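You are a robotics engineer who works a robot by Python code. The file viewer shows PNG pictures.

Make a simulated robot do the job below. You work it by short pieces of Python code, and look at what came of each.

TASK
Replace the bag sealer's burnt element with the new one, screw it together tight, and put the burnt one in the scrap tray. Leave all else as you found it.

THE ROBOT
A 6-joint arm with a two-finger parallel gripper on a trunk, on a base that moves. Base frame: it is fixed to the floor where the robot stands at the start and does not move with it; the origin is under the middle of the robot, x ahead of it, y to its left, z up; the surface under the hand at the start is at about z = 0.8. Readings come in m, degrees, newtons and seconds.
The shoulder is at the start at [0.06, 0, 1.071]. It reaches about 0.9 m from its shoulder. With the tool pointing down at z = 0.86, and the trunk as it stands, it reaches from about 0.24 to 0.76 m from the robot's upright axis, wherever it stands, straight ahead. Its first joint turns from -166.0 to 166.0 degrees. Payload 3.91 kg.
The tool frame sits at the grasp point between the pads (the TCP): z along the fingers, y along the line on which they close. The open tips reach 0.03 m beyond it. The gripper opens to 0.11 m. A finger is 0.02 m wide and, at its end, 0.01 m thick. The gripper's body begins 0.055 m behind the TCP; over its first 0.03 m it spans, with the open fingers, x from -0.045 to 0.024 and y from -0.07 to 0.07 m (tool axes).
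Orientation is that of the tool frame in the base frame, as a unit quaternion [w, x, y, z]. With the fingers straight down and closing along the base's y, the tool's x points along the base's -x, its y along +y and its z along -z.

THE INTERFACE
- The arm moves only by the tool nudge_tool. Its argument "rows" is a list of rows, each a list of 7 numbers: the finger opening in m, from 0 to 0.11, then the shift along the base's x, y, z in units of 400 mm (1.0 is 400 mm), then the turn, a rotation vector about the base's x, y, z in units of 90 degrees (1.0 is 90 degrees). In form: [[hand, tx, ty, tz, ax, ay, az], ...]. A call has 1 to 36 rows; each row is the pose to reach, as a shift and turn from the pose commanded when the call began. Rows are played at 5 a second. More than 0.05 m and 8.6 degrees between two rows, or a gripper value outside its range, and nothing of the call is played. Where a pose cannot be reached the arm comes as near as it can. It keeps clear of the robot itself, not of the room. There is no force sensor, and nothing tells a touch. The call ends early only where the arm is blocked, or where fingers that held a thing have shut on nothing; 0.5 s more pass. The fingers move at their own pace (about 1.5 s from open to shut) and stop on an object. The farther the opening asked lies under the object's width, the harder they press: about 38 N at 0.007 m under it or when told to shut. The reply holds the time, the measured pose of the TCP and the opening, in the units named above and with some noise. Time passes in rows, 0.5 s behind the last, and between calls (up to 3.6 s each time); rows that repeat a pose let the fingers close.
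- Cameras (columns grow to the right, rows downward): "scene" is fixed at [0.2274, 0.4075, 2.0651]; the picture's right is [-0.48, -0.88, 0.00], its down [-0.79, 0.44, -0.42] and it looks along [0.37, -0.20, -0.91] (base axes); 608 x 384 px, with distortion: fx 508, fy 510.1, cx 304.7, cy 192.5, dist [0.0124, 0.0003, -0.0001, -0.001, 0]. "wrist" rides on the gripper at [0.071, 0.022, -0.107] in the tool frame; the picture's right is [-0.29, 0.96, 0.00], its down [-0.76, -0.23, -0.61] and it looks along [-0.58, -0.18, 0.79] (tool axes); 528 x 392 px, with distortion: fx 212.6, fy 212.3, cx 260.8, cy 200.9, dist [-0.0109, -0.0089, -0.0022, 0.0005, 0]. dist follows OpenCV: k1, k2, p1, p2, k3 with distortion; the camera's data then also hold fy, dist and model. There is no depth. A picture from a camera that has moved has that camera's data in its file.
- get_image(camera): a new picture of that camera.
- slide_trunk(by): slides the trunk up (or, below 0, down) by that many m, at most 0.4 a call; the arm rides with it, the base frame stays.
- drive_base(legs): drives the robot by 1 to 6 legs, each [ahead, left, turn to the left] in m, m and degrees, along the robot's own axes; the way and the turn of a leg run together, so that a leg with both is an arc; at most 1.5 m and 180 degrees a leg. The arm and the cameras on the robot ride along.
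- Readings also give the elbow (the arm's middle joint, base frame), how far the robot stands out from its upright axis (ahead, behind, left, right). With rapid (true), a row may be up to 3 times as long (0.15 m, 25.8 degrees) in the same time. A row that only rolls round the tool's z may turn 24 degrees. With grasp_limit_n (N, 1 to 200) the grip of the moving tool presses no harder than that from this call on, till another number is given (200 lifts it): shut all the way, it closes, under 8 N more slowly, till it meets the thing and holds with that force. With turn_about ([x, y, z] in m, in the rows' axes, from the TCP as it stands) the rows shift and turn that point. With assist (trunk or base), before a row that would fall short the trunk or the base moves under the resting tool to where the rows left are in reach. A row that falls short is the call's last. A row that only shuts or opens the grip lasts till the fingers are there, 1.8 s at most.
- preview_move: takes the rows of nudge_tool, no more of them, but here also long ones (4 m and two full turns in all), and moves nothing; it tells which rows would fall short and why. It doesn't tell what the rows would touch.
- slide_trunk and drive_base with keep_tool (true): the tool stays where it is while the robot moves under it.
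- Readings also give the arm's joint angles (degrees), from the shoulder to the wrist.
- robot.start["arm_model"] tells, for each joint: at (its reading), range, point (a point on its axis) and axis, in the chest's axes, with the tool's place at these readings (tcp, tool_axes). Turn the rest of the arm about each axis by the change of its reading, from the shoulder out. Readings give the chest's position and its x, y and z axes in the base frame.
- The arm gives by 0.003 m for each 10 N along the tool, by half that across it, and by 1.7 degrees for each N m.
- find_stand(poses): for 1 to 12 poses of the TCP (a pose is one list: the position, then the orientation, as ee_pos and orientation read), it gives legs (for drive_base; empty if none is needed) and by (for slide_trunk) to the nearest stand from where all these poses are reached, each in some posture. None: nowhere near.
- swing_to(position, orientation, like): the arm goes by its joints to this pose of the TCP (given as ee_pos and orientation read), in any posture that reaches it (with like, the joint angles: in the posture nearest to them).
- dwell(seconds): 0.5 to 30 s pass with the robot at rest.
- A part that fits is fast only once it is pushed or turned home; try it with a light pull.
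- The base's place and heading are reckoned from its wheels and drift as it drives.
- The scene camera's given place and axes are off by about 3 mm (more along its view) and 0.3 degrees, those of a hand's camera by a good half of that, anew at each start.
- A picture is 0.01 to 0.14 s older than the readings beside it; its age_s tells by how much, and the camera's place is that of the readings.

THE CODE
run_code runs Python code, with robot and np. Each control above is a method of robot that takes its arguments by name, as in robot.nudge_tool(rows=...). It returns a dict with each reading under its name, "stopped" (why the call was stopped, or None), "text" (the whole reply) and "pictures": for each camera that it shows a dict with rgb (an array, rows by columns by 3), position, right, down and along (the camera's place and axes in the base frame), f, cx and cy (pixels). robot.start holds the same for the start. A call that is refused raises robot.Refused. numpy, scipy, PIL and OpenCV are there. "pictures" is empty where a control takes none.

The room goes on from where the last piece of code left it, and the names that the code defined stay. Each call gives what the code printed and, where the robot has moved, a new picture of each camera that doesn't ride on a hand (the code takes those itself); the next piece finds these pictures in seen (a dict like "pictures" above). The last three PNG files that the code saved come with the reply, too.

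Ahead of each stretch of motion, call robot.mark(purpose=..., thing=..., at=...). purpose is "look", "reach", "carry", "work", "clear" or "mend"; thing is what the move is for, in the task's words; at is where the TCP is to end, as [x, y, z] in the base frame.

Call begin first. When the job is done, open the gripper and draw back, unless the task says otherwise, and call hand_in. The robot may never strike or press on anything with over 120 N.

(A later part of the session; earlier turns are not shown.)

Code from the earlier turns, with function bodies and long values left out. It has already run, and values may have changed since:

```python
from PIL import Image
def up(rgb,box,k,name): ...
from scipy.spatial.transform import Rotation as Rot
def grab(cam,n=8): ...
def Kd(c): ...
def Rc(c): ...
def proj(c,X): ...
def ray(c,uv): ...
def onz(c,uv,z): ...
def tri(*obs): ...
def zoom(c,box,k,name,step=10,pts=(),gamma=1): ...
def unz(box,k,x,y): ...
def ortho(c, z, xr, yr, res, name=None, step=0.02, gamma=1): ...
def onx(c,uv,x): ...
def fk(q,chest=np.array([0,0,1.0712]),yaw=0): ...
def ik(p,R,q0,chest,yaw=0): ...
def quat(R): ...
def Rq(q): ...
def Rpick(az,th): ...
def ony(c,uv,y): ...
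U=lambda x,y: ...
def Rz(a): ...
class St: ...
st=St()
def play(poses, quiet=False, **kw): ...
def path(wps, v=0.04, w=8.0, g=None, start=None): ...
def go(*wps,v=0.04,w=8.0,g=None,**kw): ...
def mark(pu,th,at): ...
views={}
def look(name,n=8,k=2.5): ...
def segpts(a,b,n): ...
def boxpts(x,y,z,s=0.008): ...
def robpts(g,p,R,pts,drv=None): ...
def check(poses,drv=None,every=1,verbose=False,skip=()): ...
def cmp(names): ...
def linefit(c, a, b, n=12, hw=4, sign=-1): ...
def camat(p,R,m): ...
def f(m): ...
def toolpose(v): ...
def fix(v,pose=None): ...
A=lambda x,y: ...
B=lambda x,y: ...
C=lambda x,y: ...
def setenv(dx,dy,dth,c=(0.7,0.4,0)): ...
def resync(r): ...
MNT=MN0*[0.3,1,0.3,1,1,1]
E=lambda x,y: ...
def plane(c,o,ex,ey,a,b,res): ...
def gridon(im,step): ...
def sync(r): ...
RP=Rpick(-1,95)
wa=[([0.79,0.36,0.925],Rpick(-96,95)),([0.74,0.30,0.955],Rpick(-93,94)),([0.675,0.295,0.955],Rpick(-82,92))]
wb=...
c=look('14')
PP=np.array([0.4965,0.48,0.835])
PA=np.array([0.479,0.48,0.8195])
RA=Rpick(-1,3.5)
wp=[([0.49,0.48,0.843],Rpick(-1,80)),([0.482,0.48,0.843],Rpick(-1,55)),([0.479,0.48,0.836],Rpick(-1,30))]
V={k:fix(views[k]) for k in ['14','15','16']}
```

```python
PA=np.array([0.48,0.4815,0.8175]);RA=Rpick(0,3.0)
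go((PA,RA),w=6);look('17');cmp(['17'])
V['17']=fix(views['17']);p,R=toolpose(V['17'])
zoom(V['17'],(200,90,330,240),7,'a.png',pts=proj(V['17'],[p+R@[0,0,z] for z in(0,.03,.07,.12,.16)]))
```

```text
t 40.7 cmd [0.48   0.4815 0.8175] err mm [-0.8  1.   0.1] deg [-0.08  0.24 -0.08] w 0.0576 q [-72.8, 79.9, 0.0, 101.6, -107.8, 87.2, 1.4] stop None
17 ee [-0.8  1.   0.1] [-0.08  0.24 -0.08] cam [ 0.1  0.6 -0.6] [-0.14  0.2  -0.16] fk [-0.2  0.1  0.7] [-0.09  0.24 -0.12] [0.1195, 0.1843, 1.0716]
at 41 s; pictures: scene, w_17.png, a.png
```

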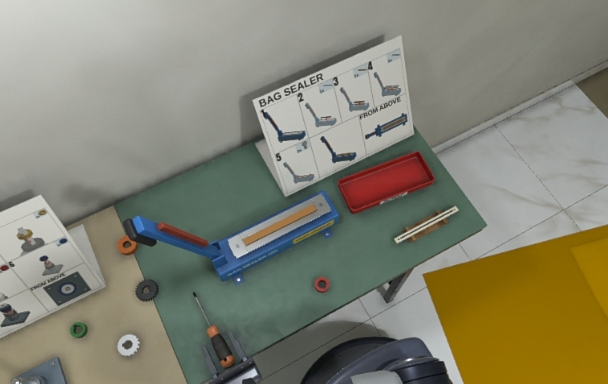

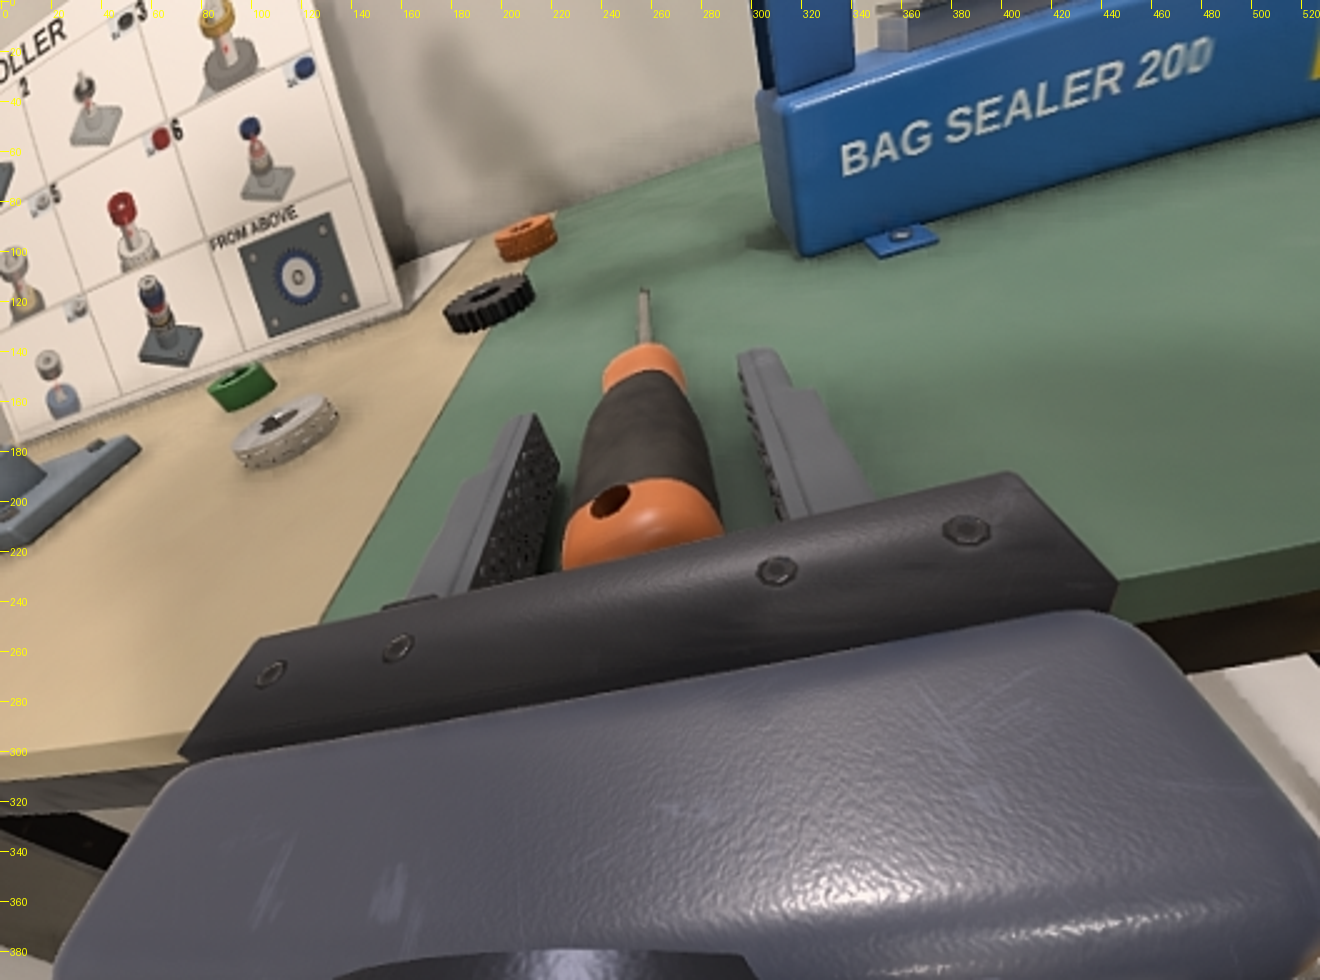

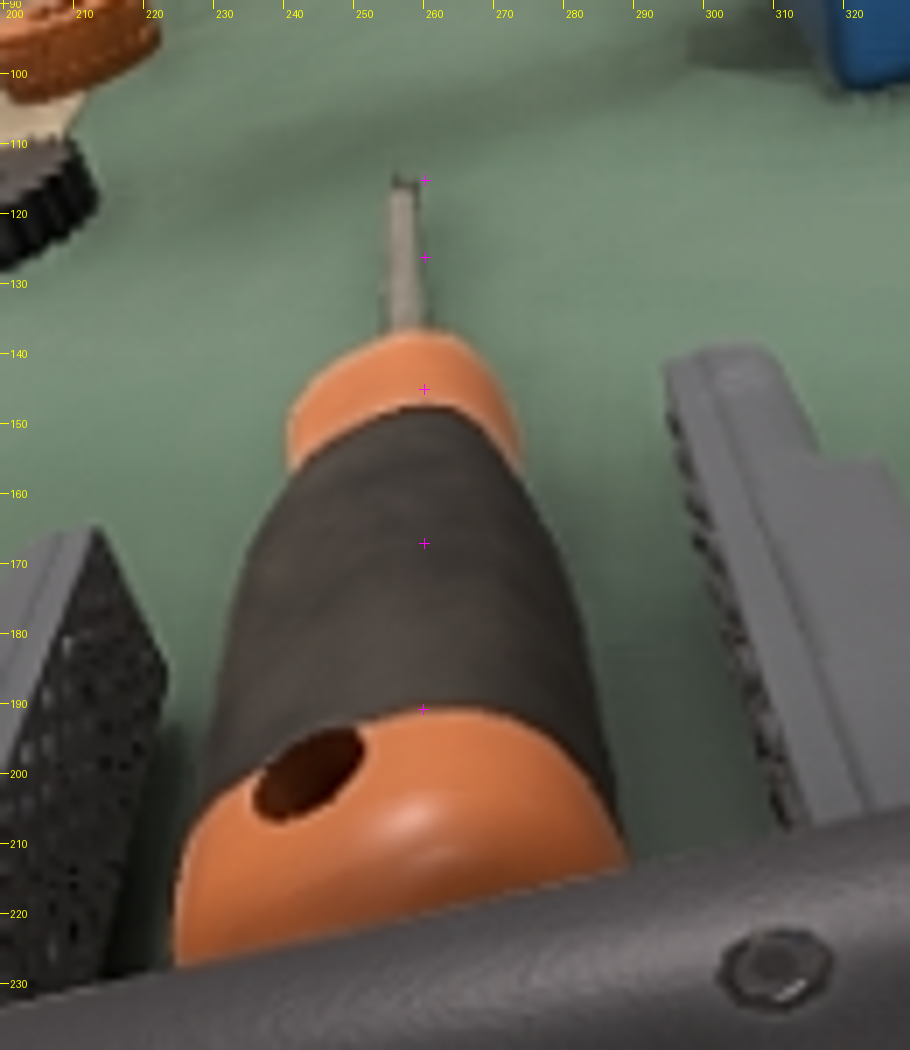

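```python
print(proj(camat(np.zeros(3),np.eye(3),MNT),[[.01,0,.03]]),'seen 255.6,152.5')
X,e=tri((V['16'],(236.5,63.8)),(V['17'],(257.2,115.3)));print('tip',X,e,R.T@(X-p))
PA=PA+[0,0.0003,0];RA=Rpick(0.7,3.0)
play([(0.045,PA,RA),(0.0,PA,RA),(0.0,PA,RA)]);look('18',k=0)
CT=lambda:camat(np.zeros(3),np.eye(3),MNT)
axp=proj(CT(),[[0,0,z] for z in(0,.03,.07,.12,.16)])
zoom(views['18'],(200,90,330,240),7,'a.png',pts=axp)
mark('carry','screwdriver',[0.669,0.335,1.05])
go((PA+[0,0,0.018],RA),v=0.012);look('19',k=0);zoom(views['19'],(200,90,330,240),7,'b.png',pts=axp)
```

```text
[[252.774  154.6647]] seen 255.6,152.5
tip [0.6408 0.4838 0.8078] [array([ 0.39, -0.13]), array([-0.35,  0.08])] [ 0.001  -0.0041  0.1607]
t 41.8 cmd [0.48   0.4818 0.8175] err mm [-0.8  0.6  0. ] deg [-0.23  0.4   0.04] w 0.0327 q [-72.6, 79.9, 0.0, 102.1, -108.8, 87.3, 1.7] stop None
t 42.9 cmd [0.48   0.4818 0.8355] err mm [-0.7  1.4 -1.9] deg [-0.14 -0.08 -0.05] w 0.0327 q [-72.6, 77.4, 0.0, 103.9, -108.8, 87.5, 1.1] stop None
at 43 s; pictures: scene, a.png, b.png
```

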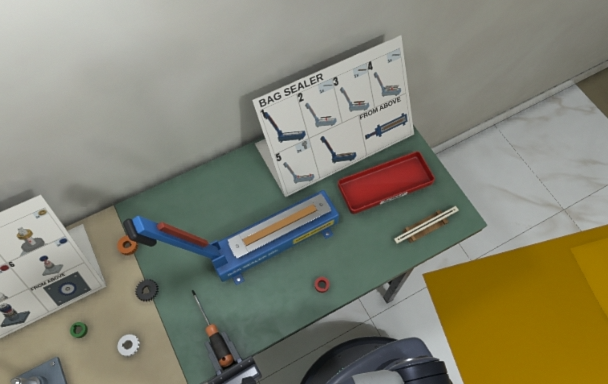

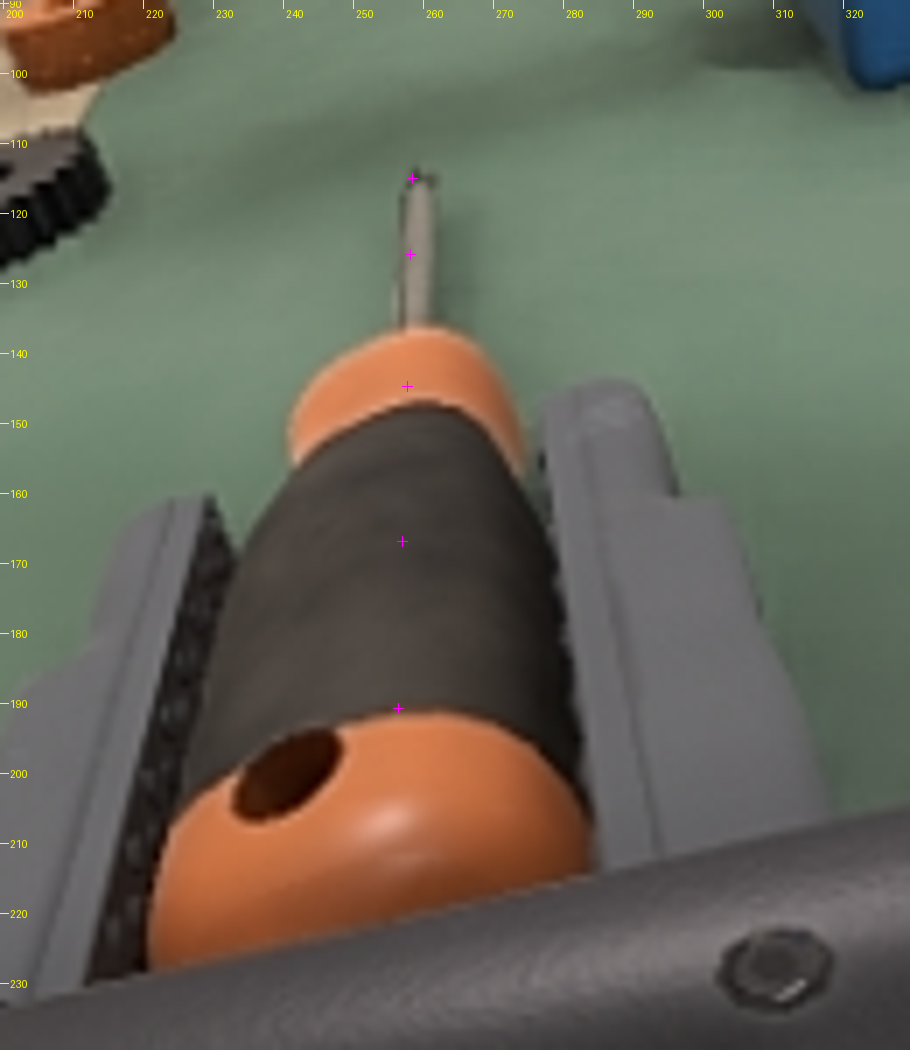

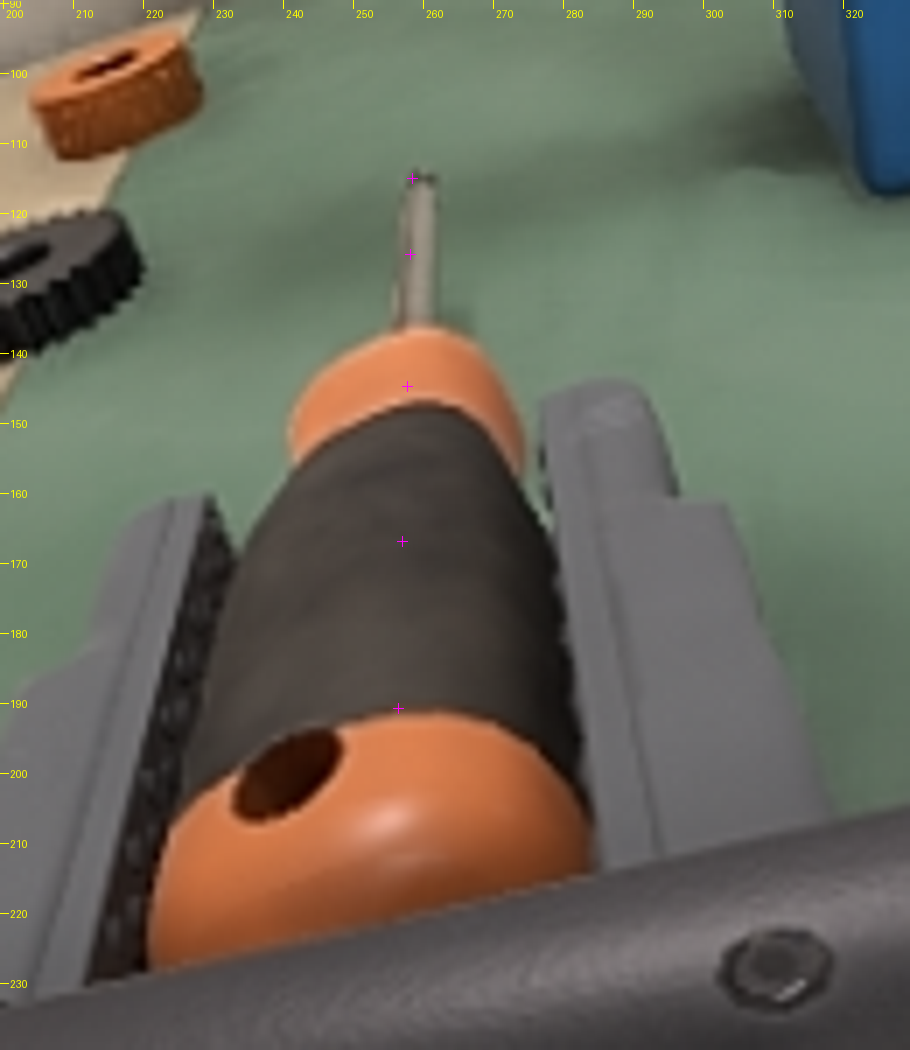

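```python
MNT=np.zeros(6)
DRV=(np.array([0,0,0.161]),np.array([0,0,1.]))
def Rdown(az): return Rpick(az,90)
def chest():
    ax=st.last['chest axes'][0];return np.array(st.last['chest position']),np.degrees(np.arctan2(ax[1],ax[0]))
def jway(p1,R1,q1guess,n=6,lift=0.0,start=None,q0=None):
    ch,yaw=chest();p0,R0=start or (st.p,st.R)
    q0,_=ik(p0,R0,st.last['joint angles'] if q0 is None else q0,ch,yaw);q1,_=ik(p1,R1,q1guess,ch,yaw);o=[]
    for s in np.linspace(0,1,n+1)[1:]:
        p,R,_=fk(q0+(q1-q0)*s,ch,yaw);R=Rot.from_matrix(R).as_matrix();o.append((p+[0,0,lift*np.sin(np.pi*s)],R))
    o[-1]=(np.array(p1,float),R1);return o
v=views['8'];sR=onz(v,(98,15),.8815);sL=onz(views['10'],(472.7,49.4),.8815);print(sR,sL)
HR=np.array([0.6645,0.099,1.055])
wp=jway(HR,Rdown(215),[10,30,0,80,0,70,-45],lift=0.02)
for p,R in wp: print(p,p+R@DRV[0])
check(path(wp),DRV);
```

```text
[0.6638 0.0996 0.8815] [0.6717 0.3342 0.8815]
[0.5486 0.3937 0.8811] [0.6875 0.3134 0.8675]
[0.5792 0.3067 0.9122] [0.6611 0.1735 0.8737]
[0.5905 0.2396 0.9333] [0.6069 0.099  0.8566]
[0.604  0.1926 0.9554] [0.5757 0.0863 0.8379]
[0.6309 0.1515 0.992 ] [0.597  0.1007 0.843 ]
[0.6645 0.099  1.055 ] [0.6645 0.099  0.894 ]
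24 rows; ikerr 0.0000 qmin [ -72.   34.    0.   73. -107.   73.  -45.] qmax [  9.  76.   0. 104.  -0.  87.   1.] dq [4. 2. 0. 2. 5. 1. 3.]
   [(('wrist', 'table'), -0.005, 0), (('body', 'table'), -0.003, 0), (('shaft', 'frame'), -0.002, 9), (('shaft', 'body'), -0.001, 2), (('shaft', 'lever'), -0.0, 2), (('fore', 'table'), 0.003, 0)]
at 43 s; pictures: none, as the robot has not moved
```

```python
pos=[[0.485,0.42,0.91],[0.51,0.34,0.98],[0.55,0.26,1.035],[0.60,0.19,1.065],[0.645,0.13,1.075],HR]
wp=[(np.array(p),w[1]) for p,w in zip(pos,wp)]
for p,R in wp: print(p,p+R@DRV[0])
ps=path(wp);Q=check(ps,DRV);check(ps[3:],DRV);
```

```text
[0.485 0.42  0.91 ] [0.6239 0.3397 0.8963]
[0.51 0.34 0.98] [0.5919 0.2068 0.9415]
[0.55  0.26  1.035] [0.5664 0.1194 0.9584]
[0.6   0.19  1.065] [0.5717 0.0836 0.9475]
[0.645 0.13  1.075] [0.6112 0.0792 0.926 ]
[0.6645 0.099  1.055 ] [0.6645 0.099  0.894 ]
24 rows; ikerr 0.0000 qmin [ -73.   34.    0.   69. -106.   73.  -45.] qmax [  9.  76.   0. 104.  -0.  91.   0.] dq [5. 4. 0. 4. 7. 5. 3.]
   [(('wrist', 'table'), -0.002, 0), (('body', 'table'), -0.001, 0), (('fore', 'table'), 0.006, 0), (('shaft', 'body'), 0.01, 2), (('shaft', 'lever'), 0.013, 2), (('shaft', 'frame'), 0.019, 23)]
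21 rows; ikerr 0.0000 qmin [-71.  34.   0.  69. -86.  73. -45.] qmax [  9.  67.   0. 103.  -0.  91.  -6.] dq [5. 4. 0. 4. 6. 5. 3.]
   [(('shaft', 'lever'), 0.017, 0), (('shaft', 'frame'), 0.019, 20), (('shaft', 'body'), 0.026, 0), (('body', 'table'), 0.048, 0), (('wrist', 'table'), 0.051, 0), (('wrist', 'lever'), 0.056, 11)]
at 43 s; pictures: none, as the robot has not moved
```

```python
wp[0]=(np.array([0.47,0.42,0.92]),wp[0][1])
WOUT=[(PA+[-0.008,-0.01,0.055],Rpick(-6,3))]+wp
ps=path(WOUT);check(ps[1:],DRV)
mark('carry','screwdriver',HR)
play(ps);c=look('20',n=12);cmp(['20'])
zoom(c,(225,85,295,145),14,'a.png',5)
```

```text
23 rows; ikerr 0.0000 qmin [-75.  34.   0.  69. -99.  73. -45.] qmax [  9.  70.   0. 106.  -0.  91.  -3.] dq [5. 3. 0. 4. 8. 5. 3.]
   [(('shaft', 'frame'), 0.019, 22), (('shaft', 'lever'), 0.025, 1), (('shaft', 'body'), 0.028, 1), (('wrist', 'table'), 0.03, 0), (('body', 'table'), 0.032, 0), (('fore', 'table'), 0.038, 0)]
t 48.5 cmd [0.6645 0.099  1.055 ] err mm [-0.7  0.   0.3] deg [-0.29  0.15  0.02] w 0.0326 q [9.0, 34.3, 0.0, 73.1, -0.2, 72.7, -44.6] stop None
20 ee [-0.7  0.   0.3] [-0.29  0.15  0.02] cam [ 0.6  0.1 -0.7] [-0.33  0.22  0.08] fk [-0.6  0.1 -0.2] [-0.16  0.14  0.01] [0.12, 0.1834, 1.0712]
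at 49 s; pictures: scene, w_20.png, a.png
```

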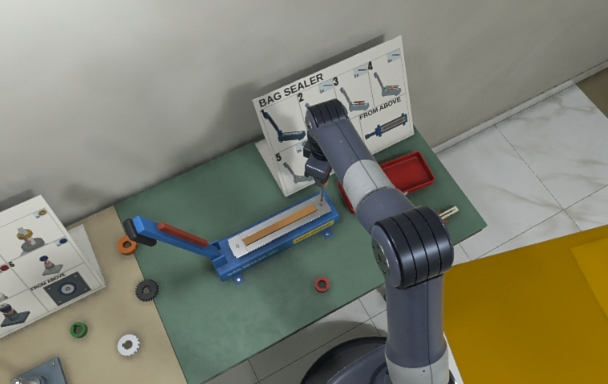

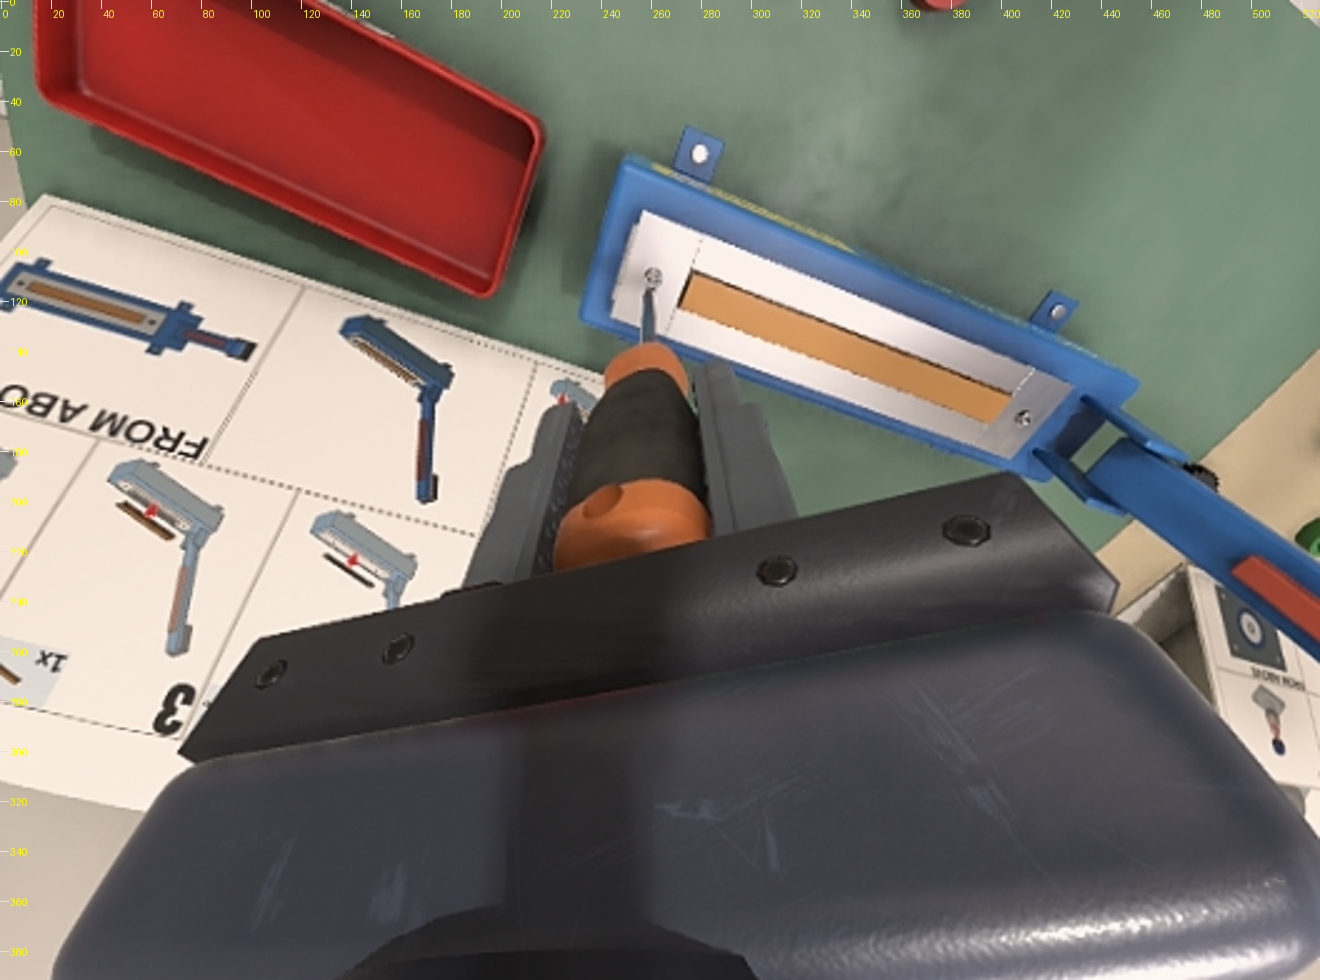

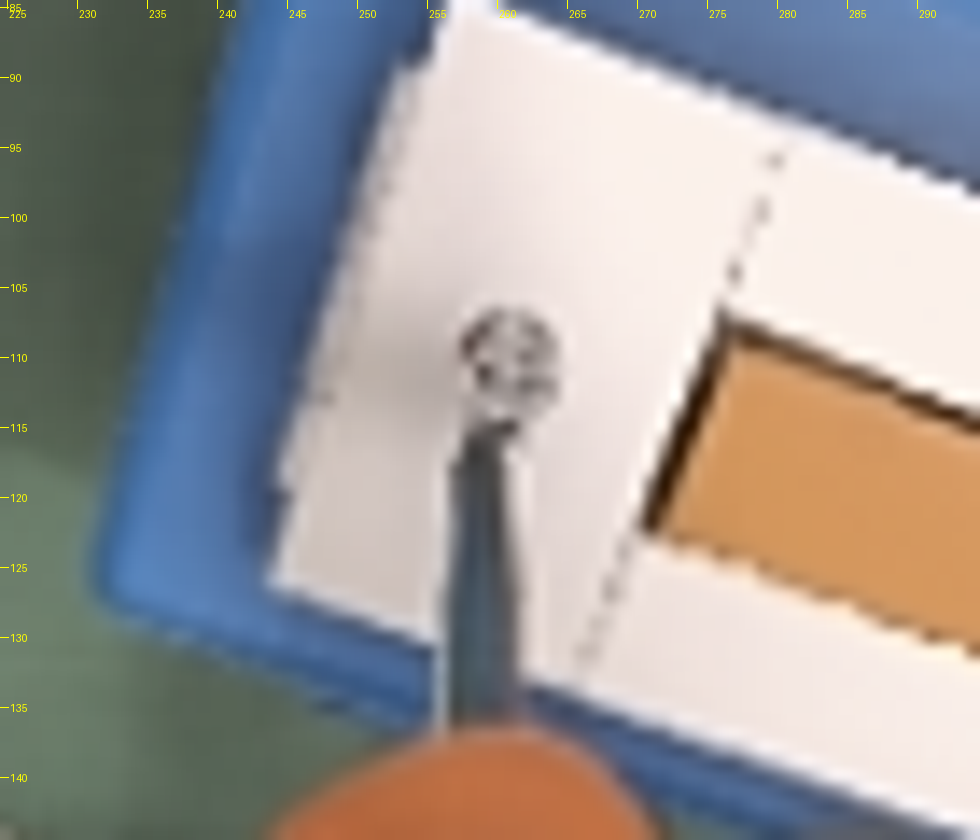

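```python
def meas(v):
    rd=v['read'];ax=np.array(rd['chest axes']).T
    p,R,_=fk(rd['joint angles'],np.zeros(3));p=ax@p+rd['chest position'];R=ax@R
    pc,Rt=toolpose(v)
    return (p+pc+rd['ee_pos'])/3,Rot.from_matrix([R,Rt,Rq(rd['orientation'])]).mean().as_matrix()
ns=[str(i) for i in range(8,21)]
Eb=np.array([Rot.from_matrix(meas(views[n])[1]@views[n]['cR'].T).as_rotvec(degrees=True) for n in ns])
Am=np.vstack([np.hstack([views[n]['cR'],np.eye(3)]) for n in ns]);x=np.linalg.lstsq(Am,Eb.ravel(),rcond=None)[0];print(x,(Am@x-Eb.ravel()).std())
def roll(daz,dz=0,w=22,g=None):
    n=int(np.ceil(abs(daz)/w))+1;d=np.ones(n);d[0]=d[-1]=.5;s=np.cumsum(d)/d.sum()
    return [(st.g if g is None else g,st.p+[0,0,dz*t],st.R@Rz(-daz*t)) for t in s]
mark('work','right screw',HR)
play(roll(-90));look('21',n=12,k=0)
play(roll(-90));look('22',n=12,k=0);cmp(['20','21','22'])
def tiles(names,box=(235,90,285,135),k=10,name='a.png',pts=(),gamma=1):
    o=[]
    for n in names: zoom(views[n],box,k,'tmp.jpg',5,pts,gamma);o.append(np.array(Image.open('tmp.jpg')))
    Image.fromarray(np.hstack(o)).save(name)
tiles(['20','21','22']);zoom(views['21'],(0,0,528,260),2.5,'b.png',20);zoom(views['22'],(0,0,528,260),2.5,'c.png',20)
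```

```text
[-0.006  -0.0171 -0.0972 -0.0409  0.1518  0.0006] 0.1106841861500677
t 50.2 cmd [0.6645 0.099  1.055 ] err mm [-1.   0.6 -1.2] deg [0.06 0.36 0.08] w 0.0326 q [8.9, 34.4, 0.0, 73.1, 0.0, 72.8, 45.4] stop None
t 51.7 cmd [0.6645 0.099  1.055 ] err mm [-1.2  0.5 -0.7] deg [ 0.14 -0.07 -0.09] w 0.0326 q [9.0, 34.1, 0.0, 73.3, 0.2, 72.5, 135.3] stop None
20 ee [-0.7  0.   0.3] [-0.29  0.15  0.02] cam [ 0.6  0.1 -0.7] [-0.33  0.22  0.08] fk [-0.6  0.1 -0.2] [-0.16  0.14  0.01] [0.12, 0.1834, 1.0712]
21 ee [-1.   0.6 -1.2] [0.06 0.36 0.08] cam [-0.7  1.7 -1.8] [0.16 0.4  0.04] fk [-0.7  1.7 -1.1] [0.07 0.31 0.05] [0.12, 0.1834, 1.0712]
22 ee [-1.2  0.5 -0.7] [ 0.14 -0.07 -0.09] cam [ 0.5  1.2 -0.3] [ 0.19 -0.03 -0.11] fk [-0.7  1.5  0.4] [ 0.18 -0.11 -0.01] [0.12, 0.1834, 1.0712]
at 52 s; pictures: scene, a.png, b.png, c.png
```

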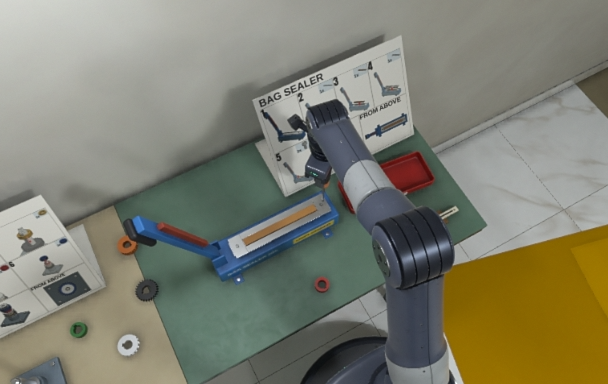

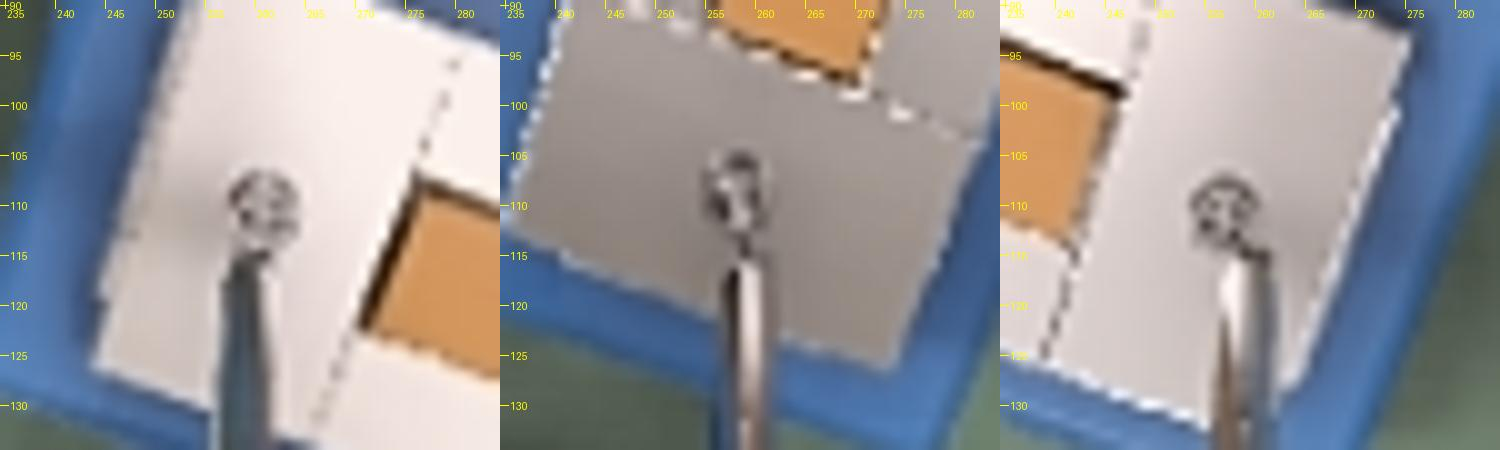

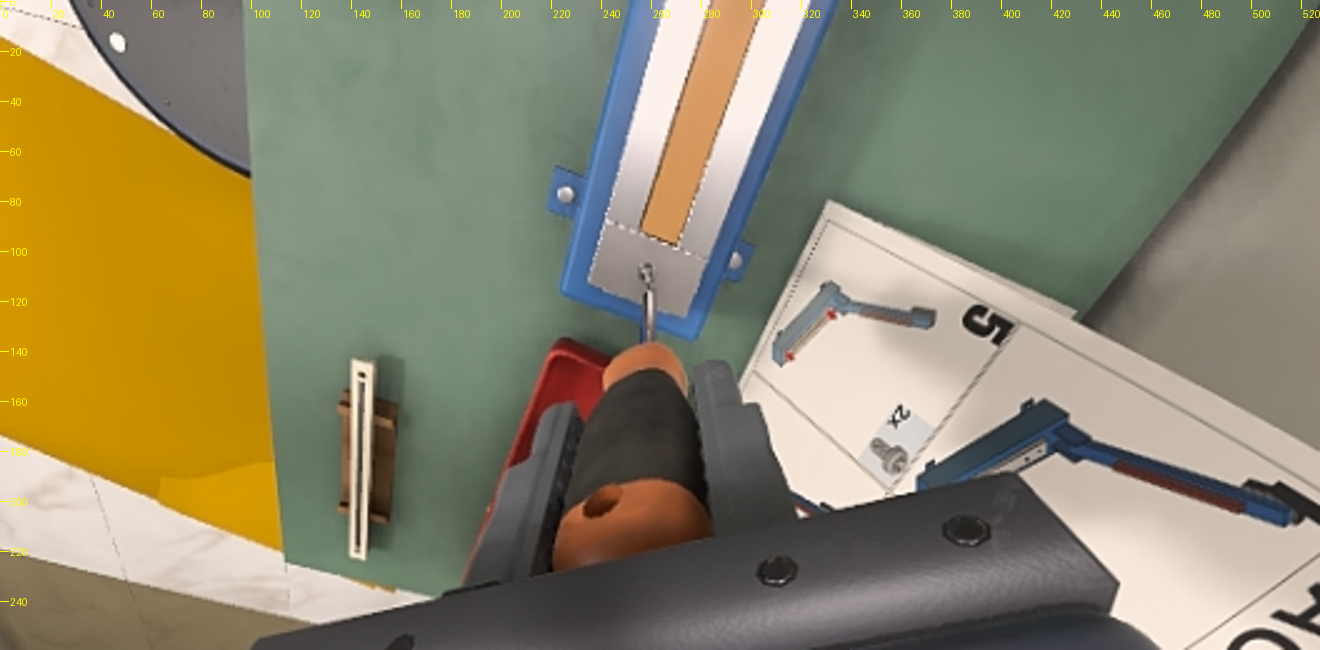

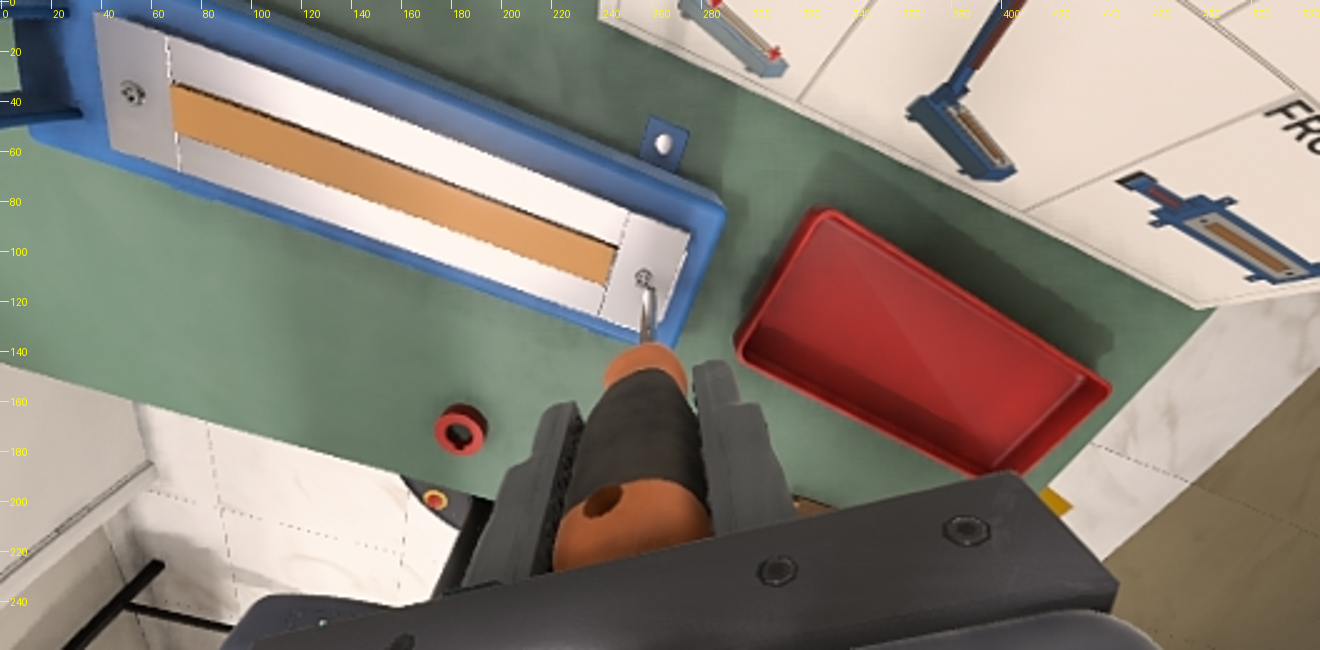

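```python
CR=np.array([0.6635,0.10125])
def lk(n,cnt=8):
    c=look(n,n=cnt,k=0);p,R=meas(c);print('   ',n,'z',p[2].round(4),'err',((p-st.p)*1e3).round(1),Rot.from_matrix(R@st.R.T).as_rotvec(degrees=True).round(2),'az',np.degrees(np.arctan2(st.R[1,0],st.R[0,0])).round(1)%360);return c
mark('work','right screw',[*CR,1.037])
go(([*CR,1.045],st.R),v=0.006);lk('23')
go(([*CR,1.037],st.R),v=0.004);lk('24')
tiles(['22','23','24'])
```

```text
t 52.7 cmd [0.6635 0.1013 1.045 ] err mm [-1.1  1.2 -0.5] deg [ 0.07 -0.22  0.28] w 0.0326 q [8.9, 34.6, 0.0, 74.4, 0.2, 70.9, 135.2] stop None
    23 z 1.0449 err [-0.8  0.7 -0.1] [ 0.13 -0.15  0.22] az 35.0
t 54.2 cmd [0.6635 0.1013 1.037 ] err mm [-1.4  2.   6.6] deg [ 0.36 -0.37  0.28] w 0.0326 q [8.9, 34.7, 0.0, 74.6, 0.4, 70.4, 135.2] stop None
    24 z 1.0434 err [-1.6  1.8  6.4] [ 0.35 -0.38  0.17] az 35.0
at 54 s; pictures: scene, a.png
```

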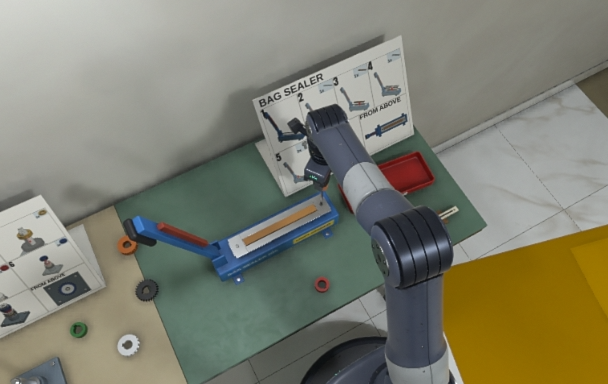

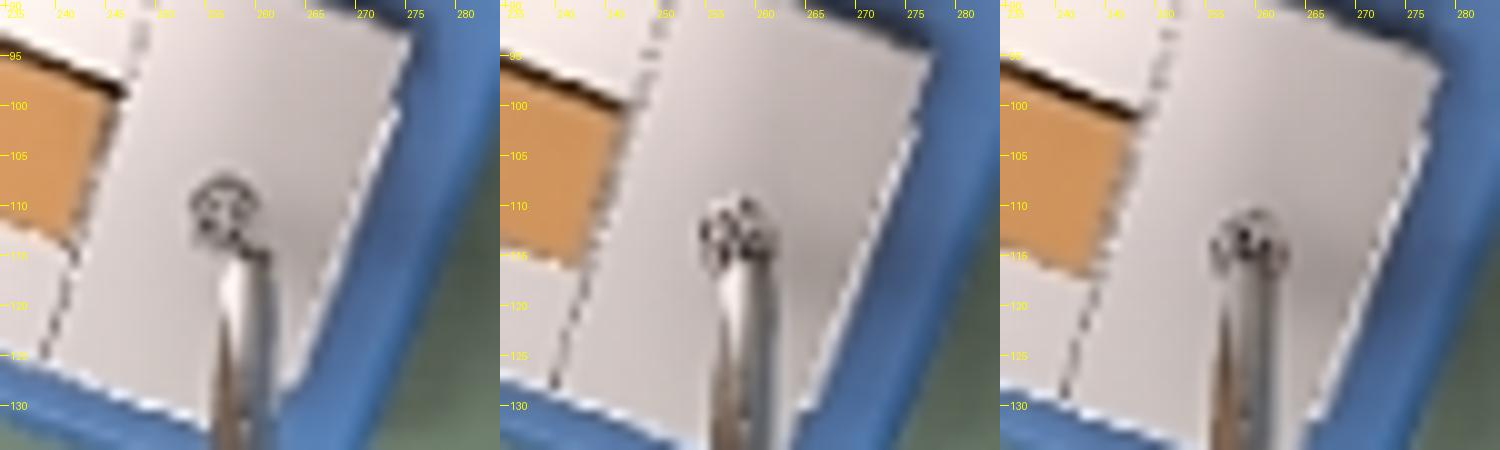

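```python
CR=np.array([0.6634,0.1022])
go(([*CR,1.037],Rdown(125)),w=8);lk('25')
tiles(['24','25'],box=(215,90,295,235),k=7)
```

```text
t 57.3 cmd [0.6634 0.1022 1.037 ] err mm [-2.9  2.2  5.7] deg [ 0.11  0.2  -0.03] w 0.0326 q [8.7, 34.8, 0.0, 74.5, 0.1, 70.8, 45.7] stop None
    25 z 1.043 err [-2.5  1.   6. ] [ 0.12  0.17 -0.04] az 125.0
at 57 s; pictures: scene, a.png
```

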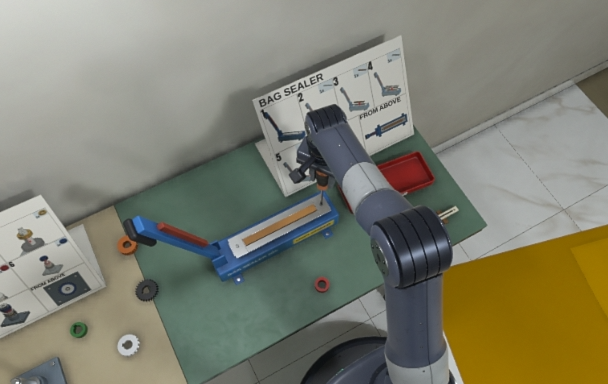

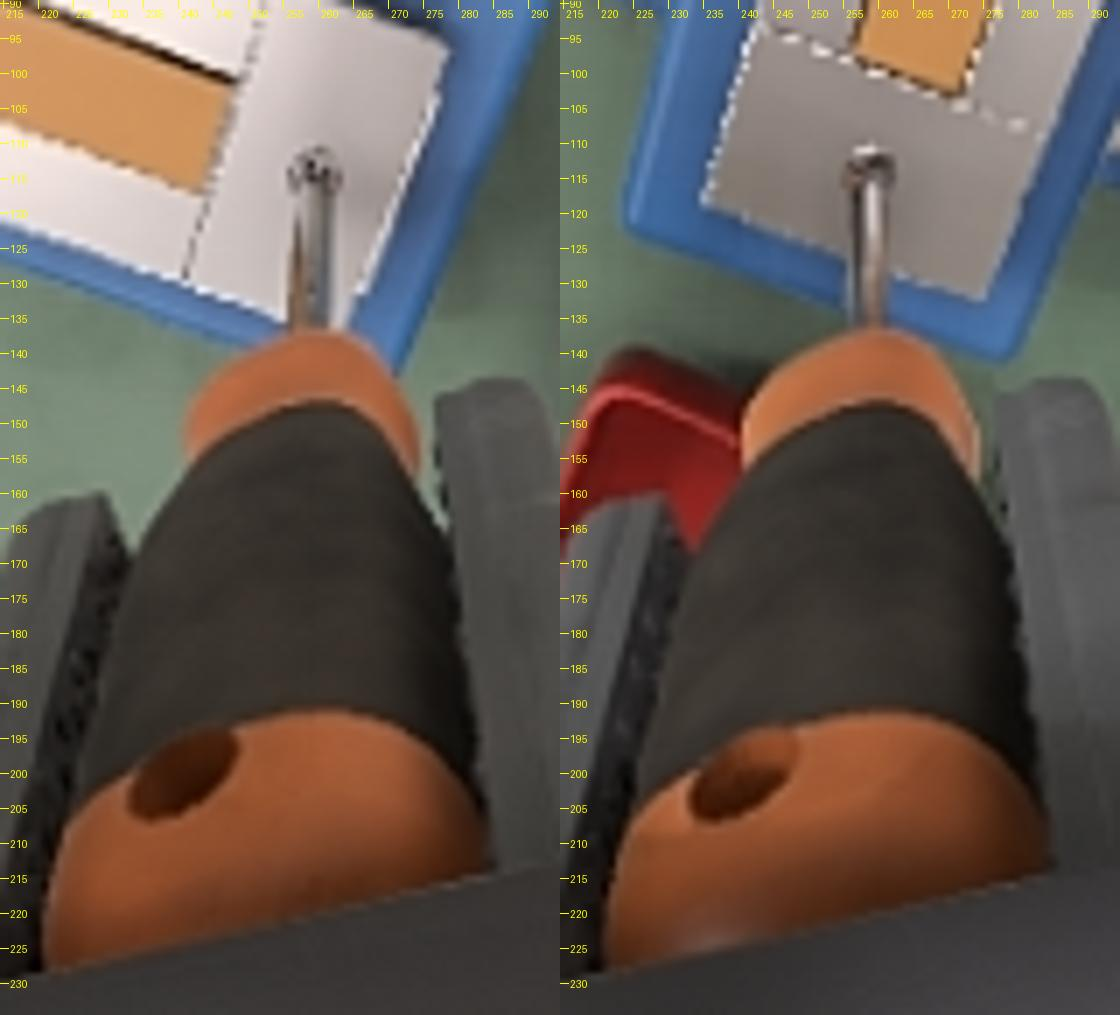

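```python
play(roll(105,w=18));lk('26')
play(roll(105,w=18));lk('27')
go(([*CR,1.055],st.R),v=0.012)
play(roll(-120));lk('28',12)
tiles(['26','27'],name='a.png');tiles(['20','28'],box=(245,97,275,127),k=22,name='b.png')
```

```text
t 59.2 cmd [0.6634 0.1022 1.037 ] err mm [-1.2  0.9  6. ] deg [-0.66  0.07  0.16] w 0.0326 q [8.4, 34.8, 0.0, 74.6, -0.7, 70.6, -58.8] stop None
    26 z 1.0423 err [-1.3  0.2  5.3] [-0.7   0.06  0.04] az 230.0
t 61.1 cmd [0.6634 0.1022 1.037 ] err mm [-0.9 -0.5  5.5] deg [-0.36 -0.04  0.18] w 0.0326 q [8.5, 34.9, 0.0, 74.4, -0.3, 70.7, -164.1] stop None
    27 z 1.0426 err [-0.6  0.1  5.6] [-0.34 -0.01  0.1 ] az 335.0
t 62.1 cmd [0.6634 0.1022 1.055 ] err mm [ 0.  -0.5  0.9] deg [-0.04  0.36  0.04] w 0.0326 q [8.7, 34.2, 0.0, 73.2, -0.1, 72.9, -164.4] stop None
t 64.1 cmd [0.6634 0.1022 1.055 ] err mm [-0.2 -0.1  1. ] deg [-0.25  0.04  0.02] w 0.0326 q [8.6, 34.0, 0.0, 73.5, -0.2, 72.4, -44.1] stop None
    28 z 1.0549 err [-0.3  0.  -0.1] [-0.25  0.03 -0.04] az 215.0
at 64 s; pictures: scene, a.png, b.png
```

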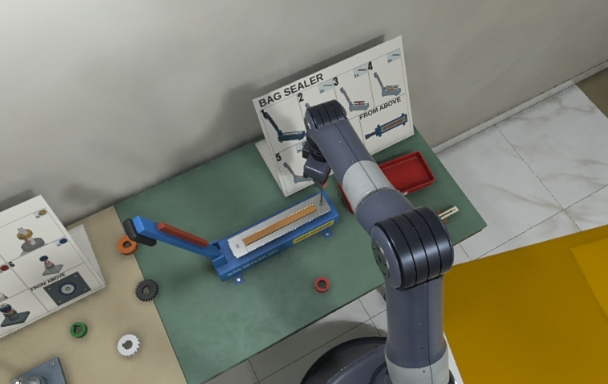

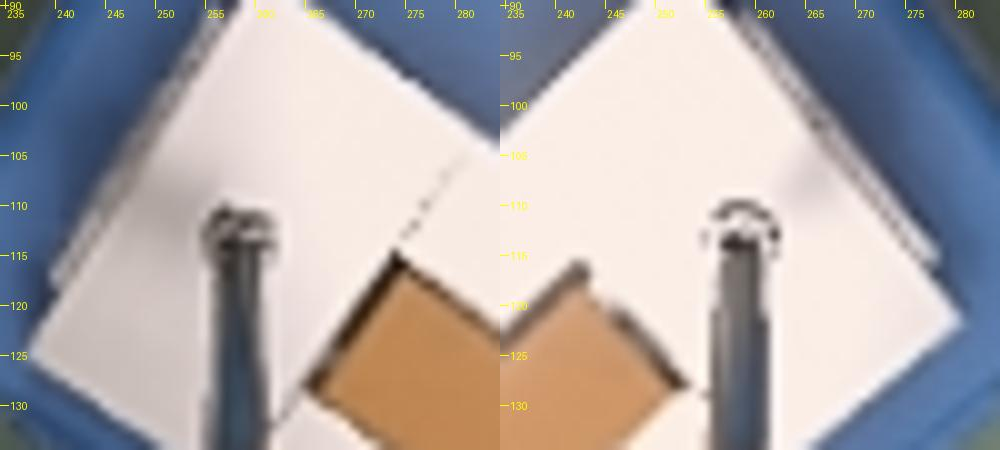

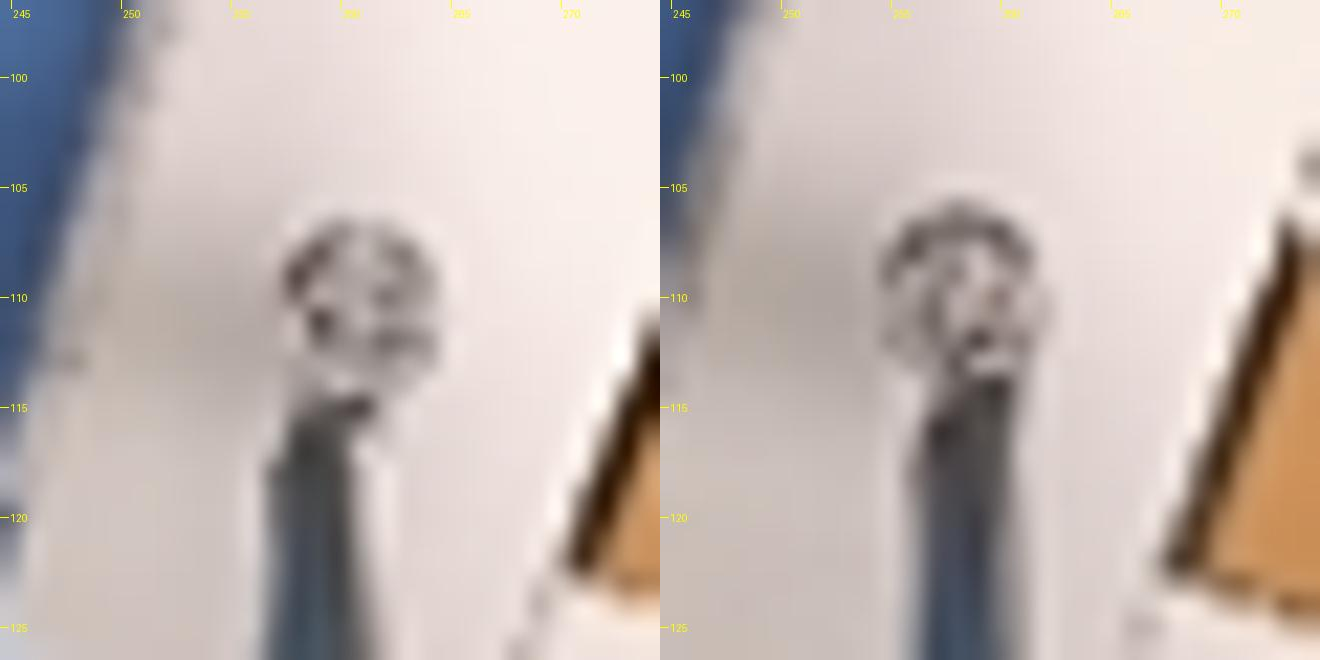

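```python
CR=np.array([0.6628,0.1022]);cnt=[30]
def nm(): cnt[0]+=1;return str(cnt[0])
def stroke(C,zp,daz,dz=0.0,w=18):
    go(([*C,zp],st.R),v=0.008,quiet=True);a=nm();lk(a)
    play(roll(daz,w=w),quiet=True);b=nm();lk(b);return a,b
def back(C,zh,daz):
    ps=path([([*C,zh],st.R)],v=0.012);p0=st.p;st.p=ps[-1][1];ps+=[ps[-1]]+roll(daz);st.p=p0
    play(ps,quiet=True);a=nm();lk(a);return a
play(roll(-150),quiet=True);lk('29')
s=list(stroke(CR,1.0375,270));s.append(back(CR,1.053,-270));s+=stroke(CR,1.038,270)
tiles(['29']+s,box=(245,97,275,127),k=8)
```

```text
29 z 1.054 err [-0.5  1.  -1. ] [0.05 0.21 0.12] az 65.0
    31 z 1.0432 err [-1.   0.1  5.7] [-0.    0.01  0.26] az 65.0
    32 z 1.0434 err [ 0.2 -0.3  5.9] [-0.11 -0.06 -0.25] az 335.0
    33 z 1.0535 err [-1.6  1.4  0.5] [-0.01 -0.11  0.04] az 65.0
    34 z 1.0441 err [-1.5  0.9  6.1] [-0.25 -0.2   0.12] az 65.0
    35 z 1.0442 err [-1.1  0.5  6.2] [-0.29 -0.15 -0.41] az 335.0
at 79 s; pictures: scene, a.png
```

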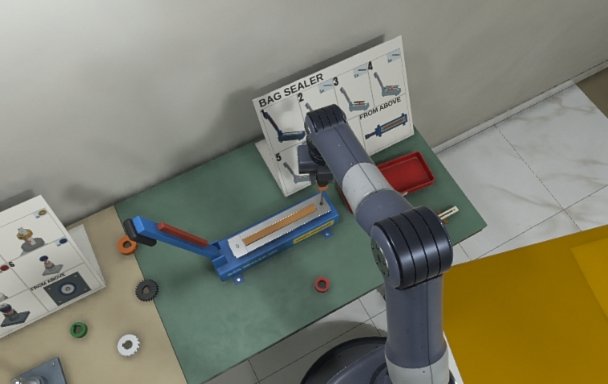

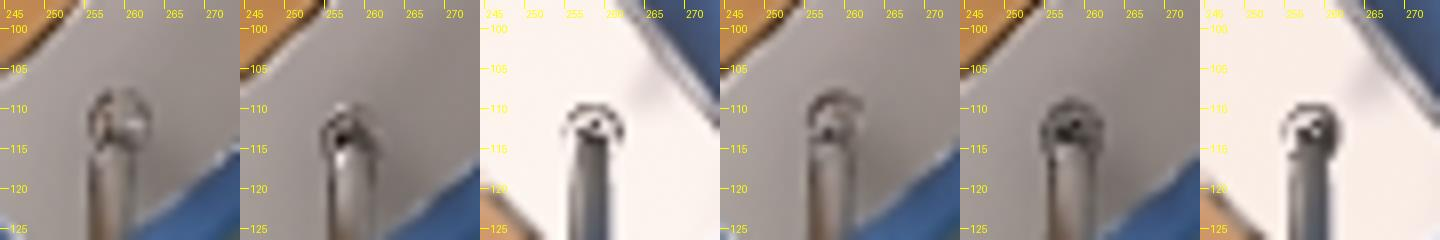

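```python
def zof(n): return meas(views[n])[0][2]
s=[];z=zof('35')
for i in range(2):
    s.append(back(CR,z+0.010,-270));s+=stroke(CR,z-0.0045,270);z=zof(s[-1])
tiles(s,box=(245,97,275,127),k=8)
```

```text
36 z 1.0538 err [ 0.1 -0.7 -0.4] [-0.2  -0.12  0.  ] az 65.0
    37 z 1.0441 err [-0.   0.7  4.3] [-0.34  0.06  0.14] az 65.0
    38 z 1.0455 err [0.  0.6 5.8] [-0.37 -0.06 -0.05] az 335.0
    39 z 1.054 err [-1.1  0.5 -1.5] [ 0.17 -0.08  0.03] az 65.0
    40 z 1.0446 err [-0.8  0.8  3.6] [-0.25 -0.14  0.17] az 65.0
    41 z 1.0456 err [0.1 0.9 4.5] [-0.4  -0.24 -0.26] az 335.0
at 97 s; pictures: scene, a.png
```

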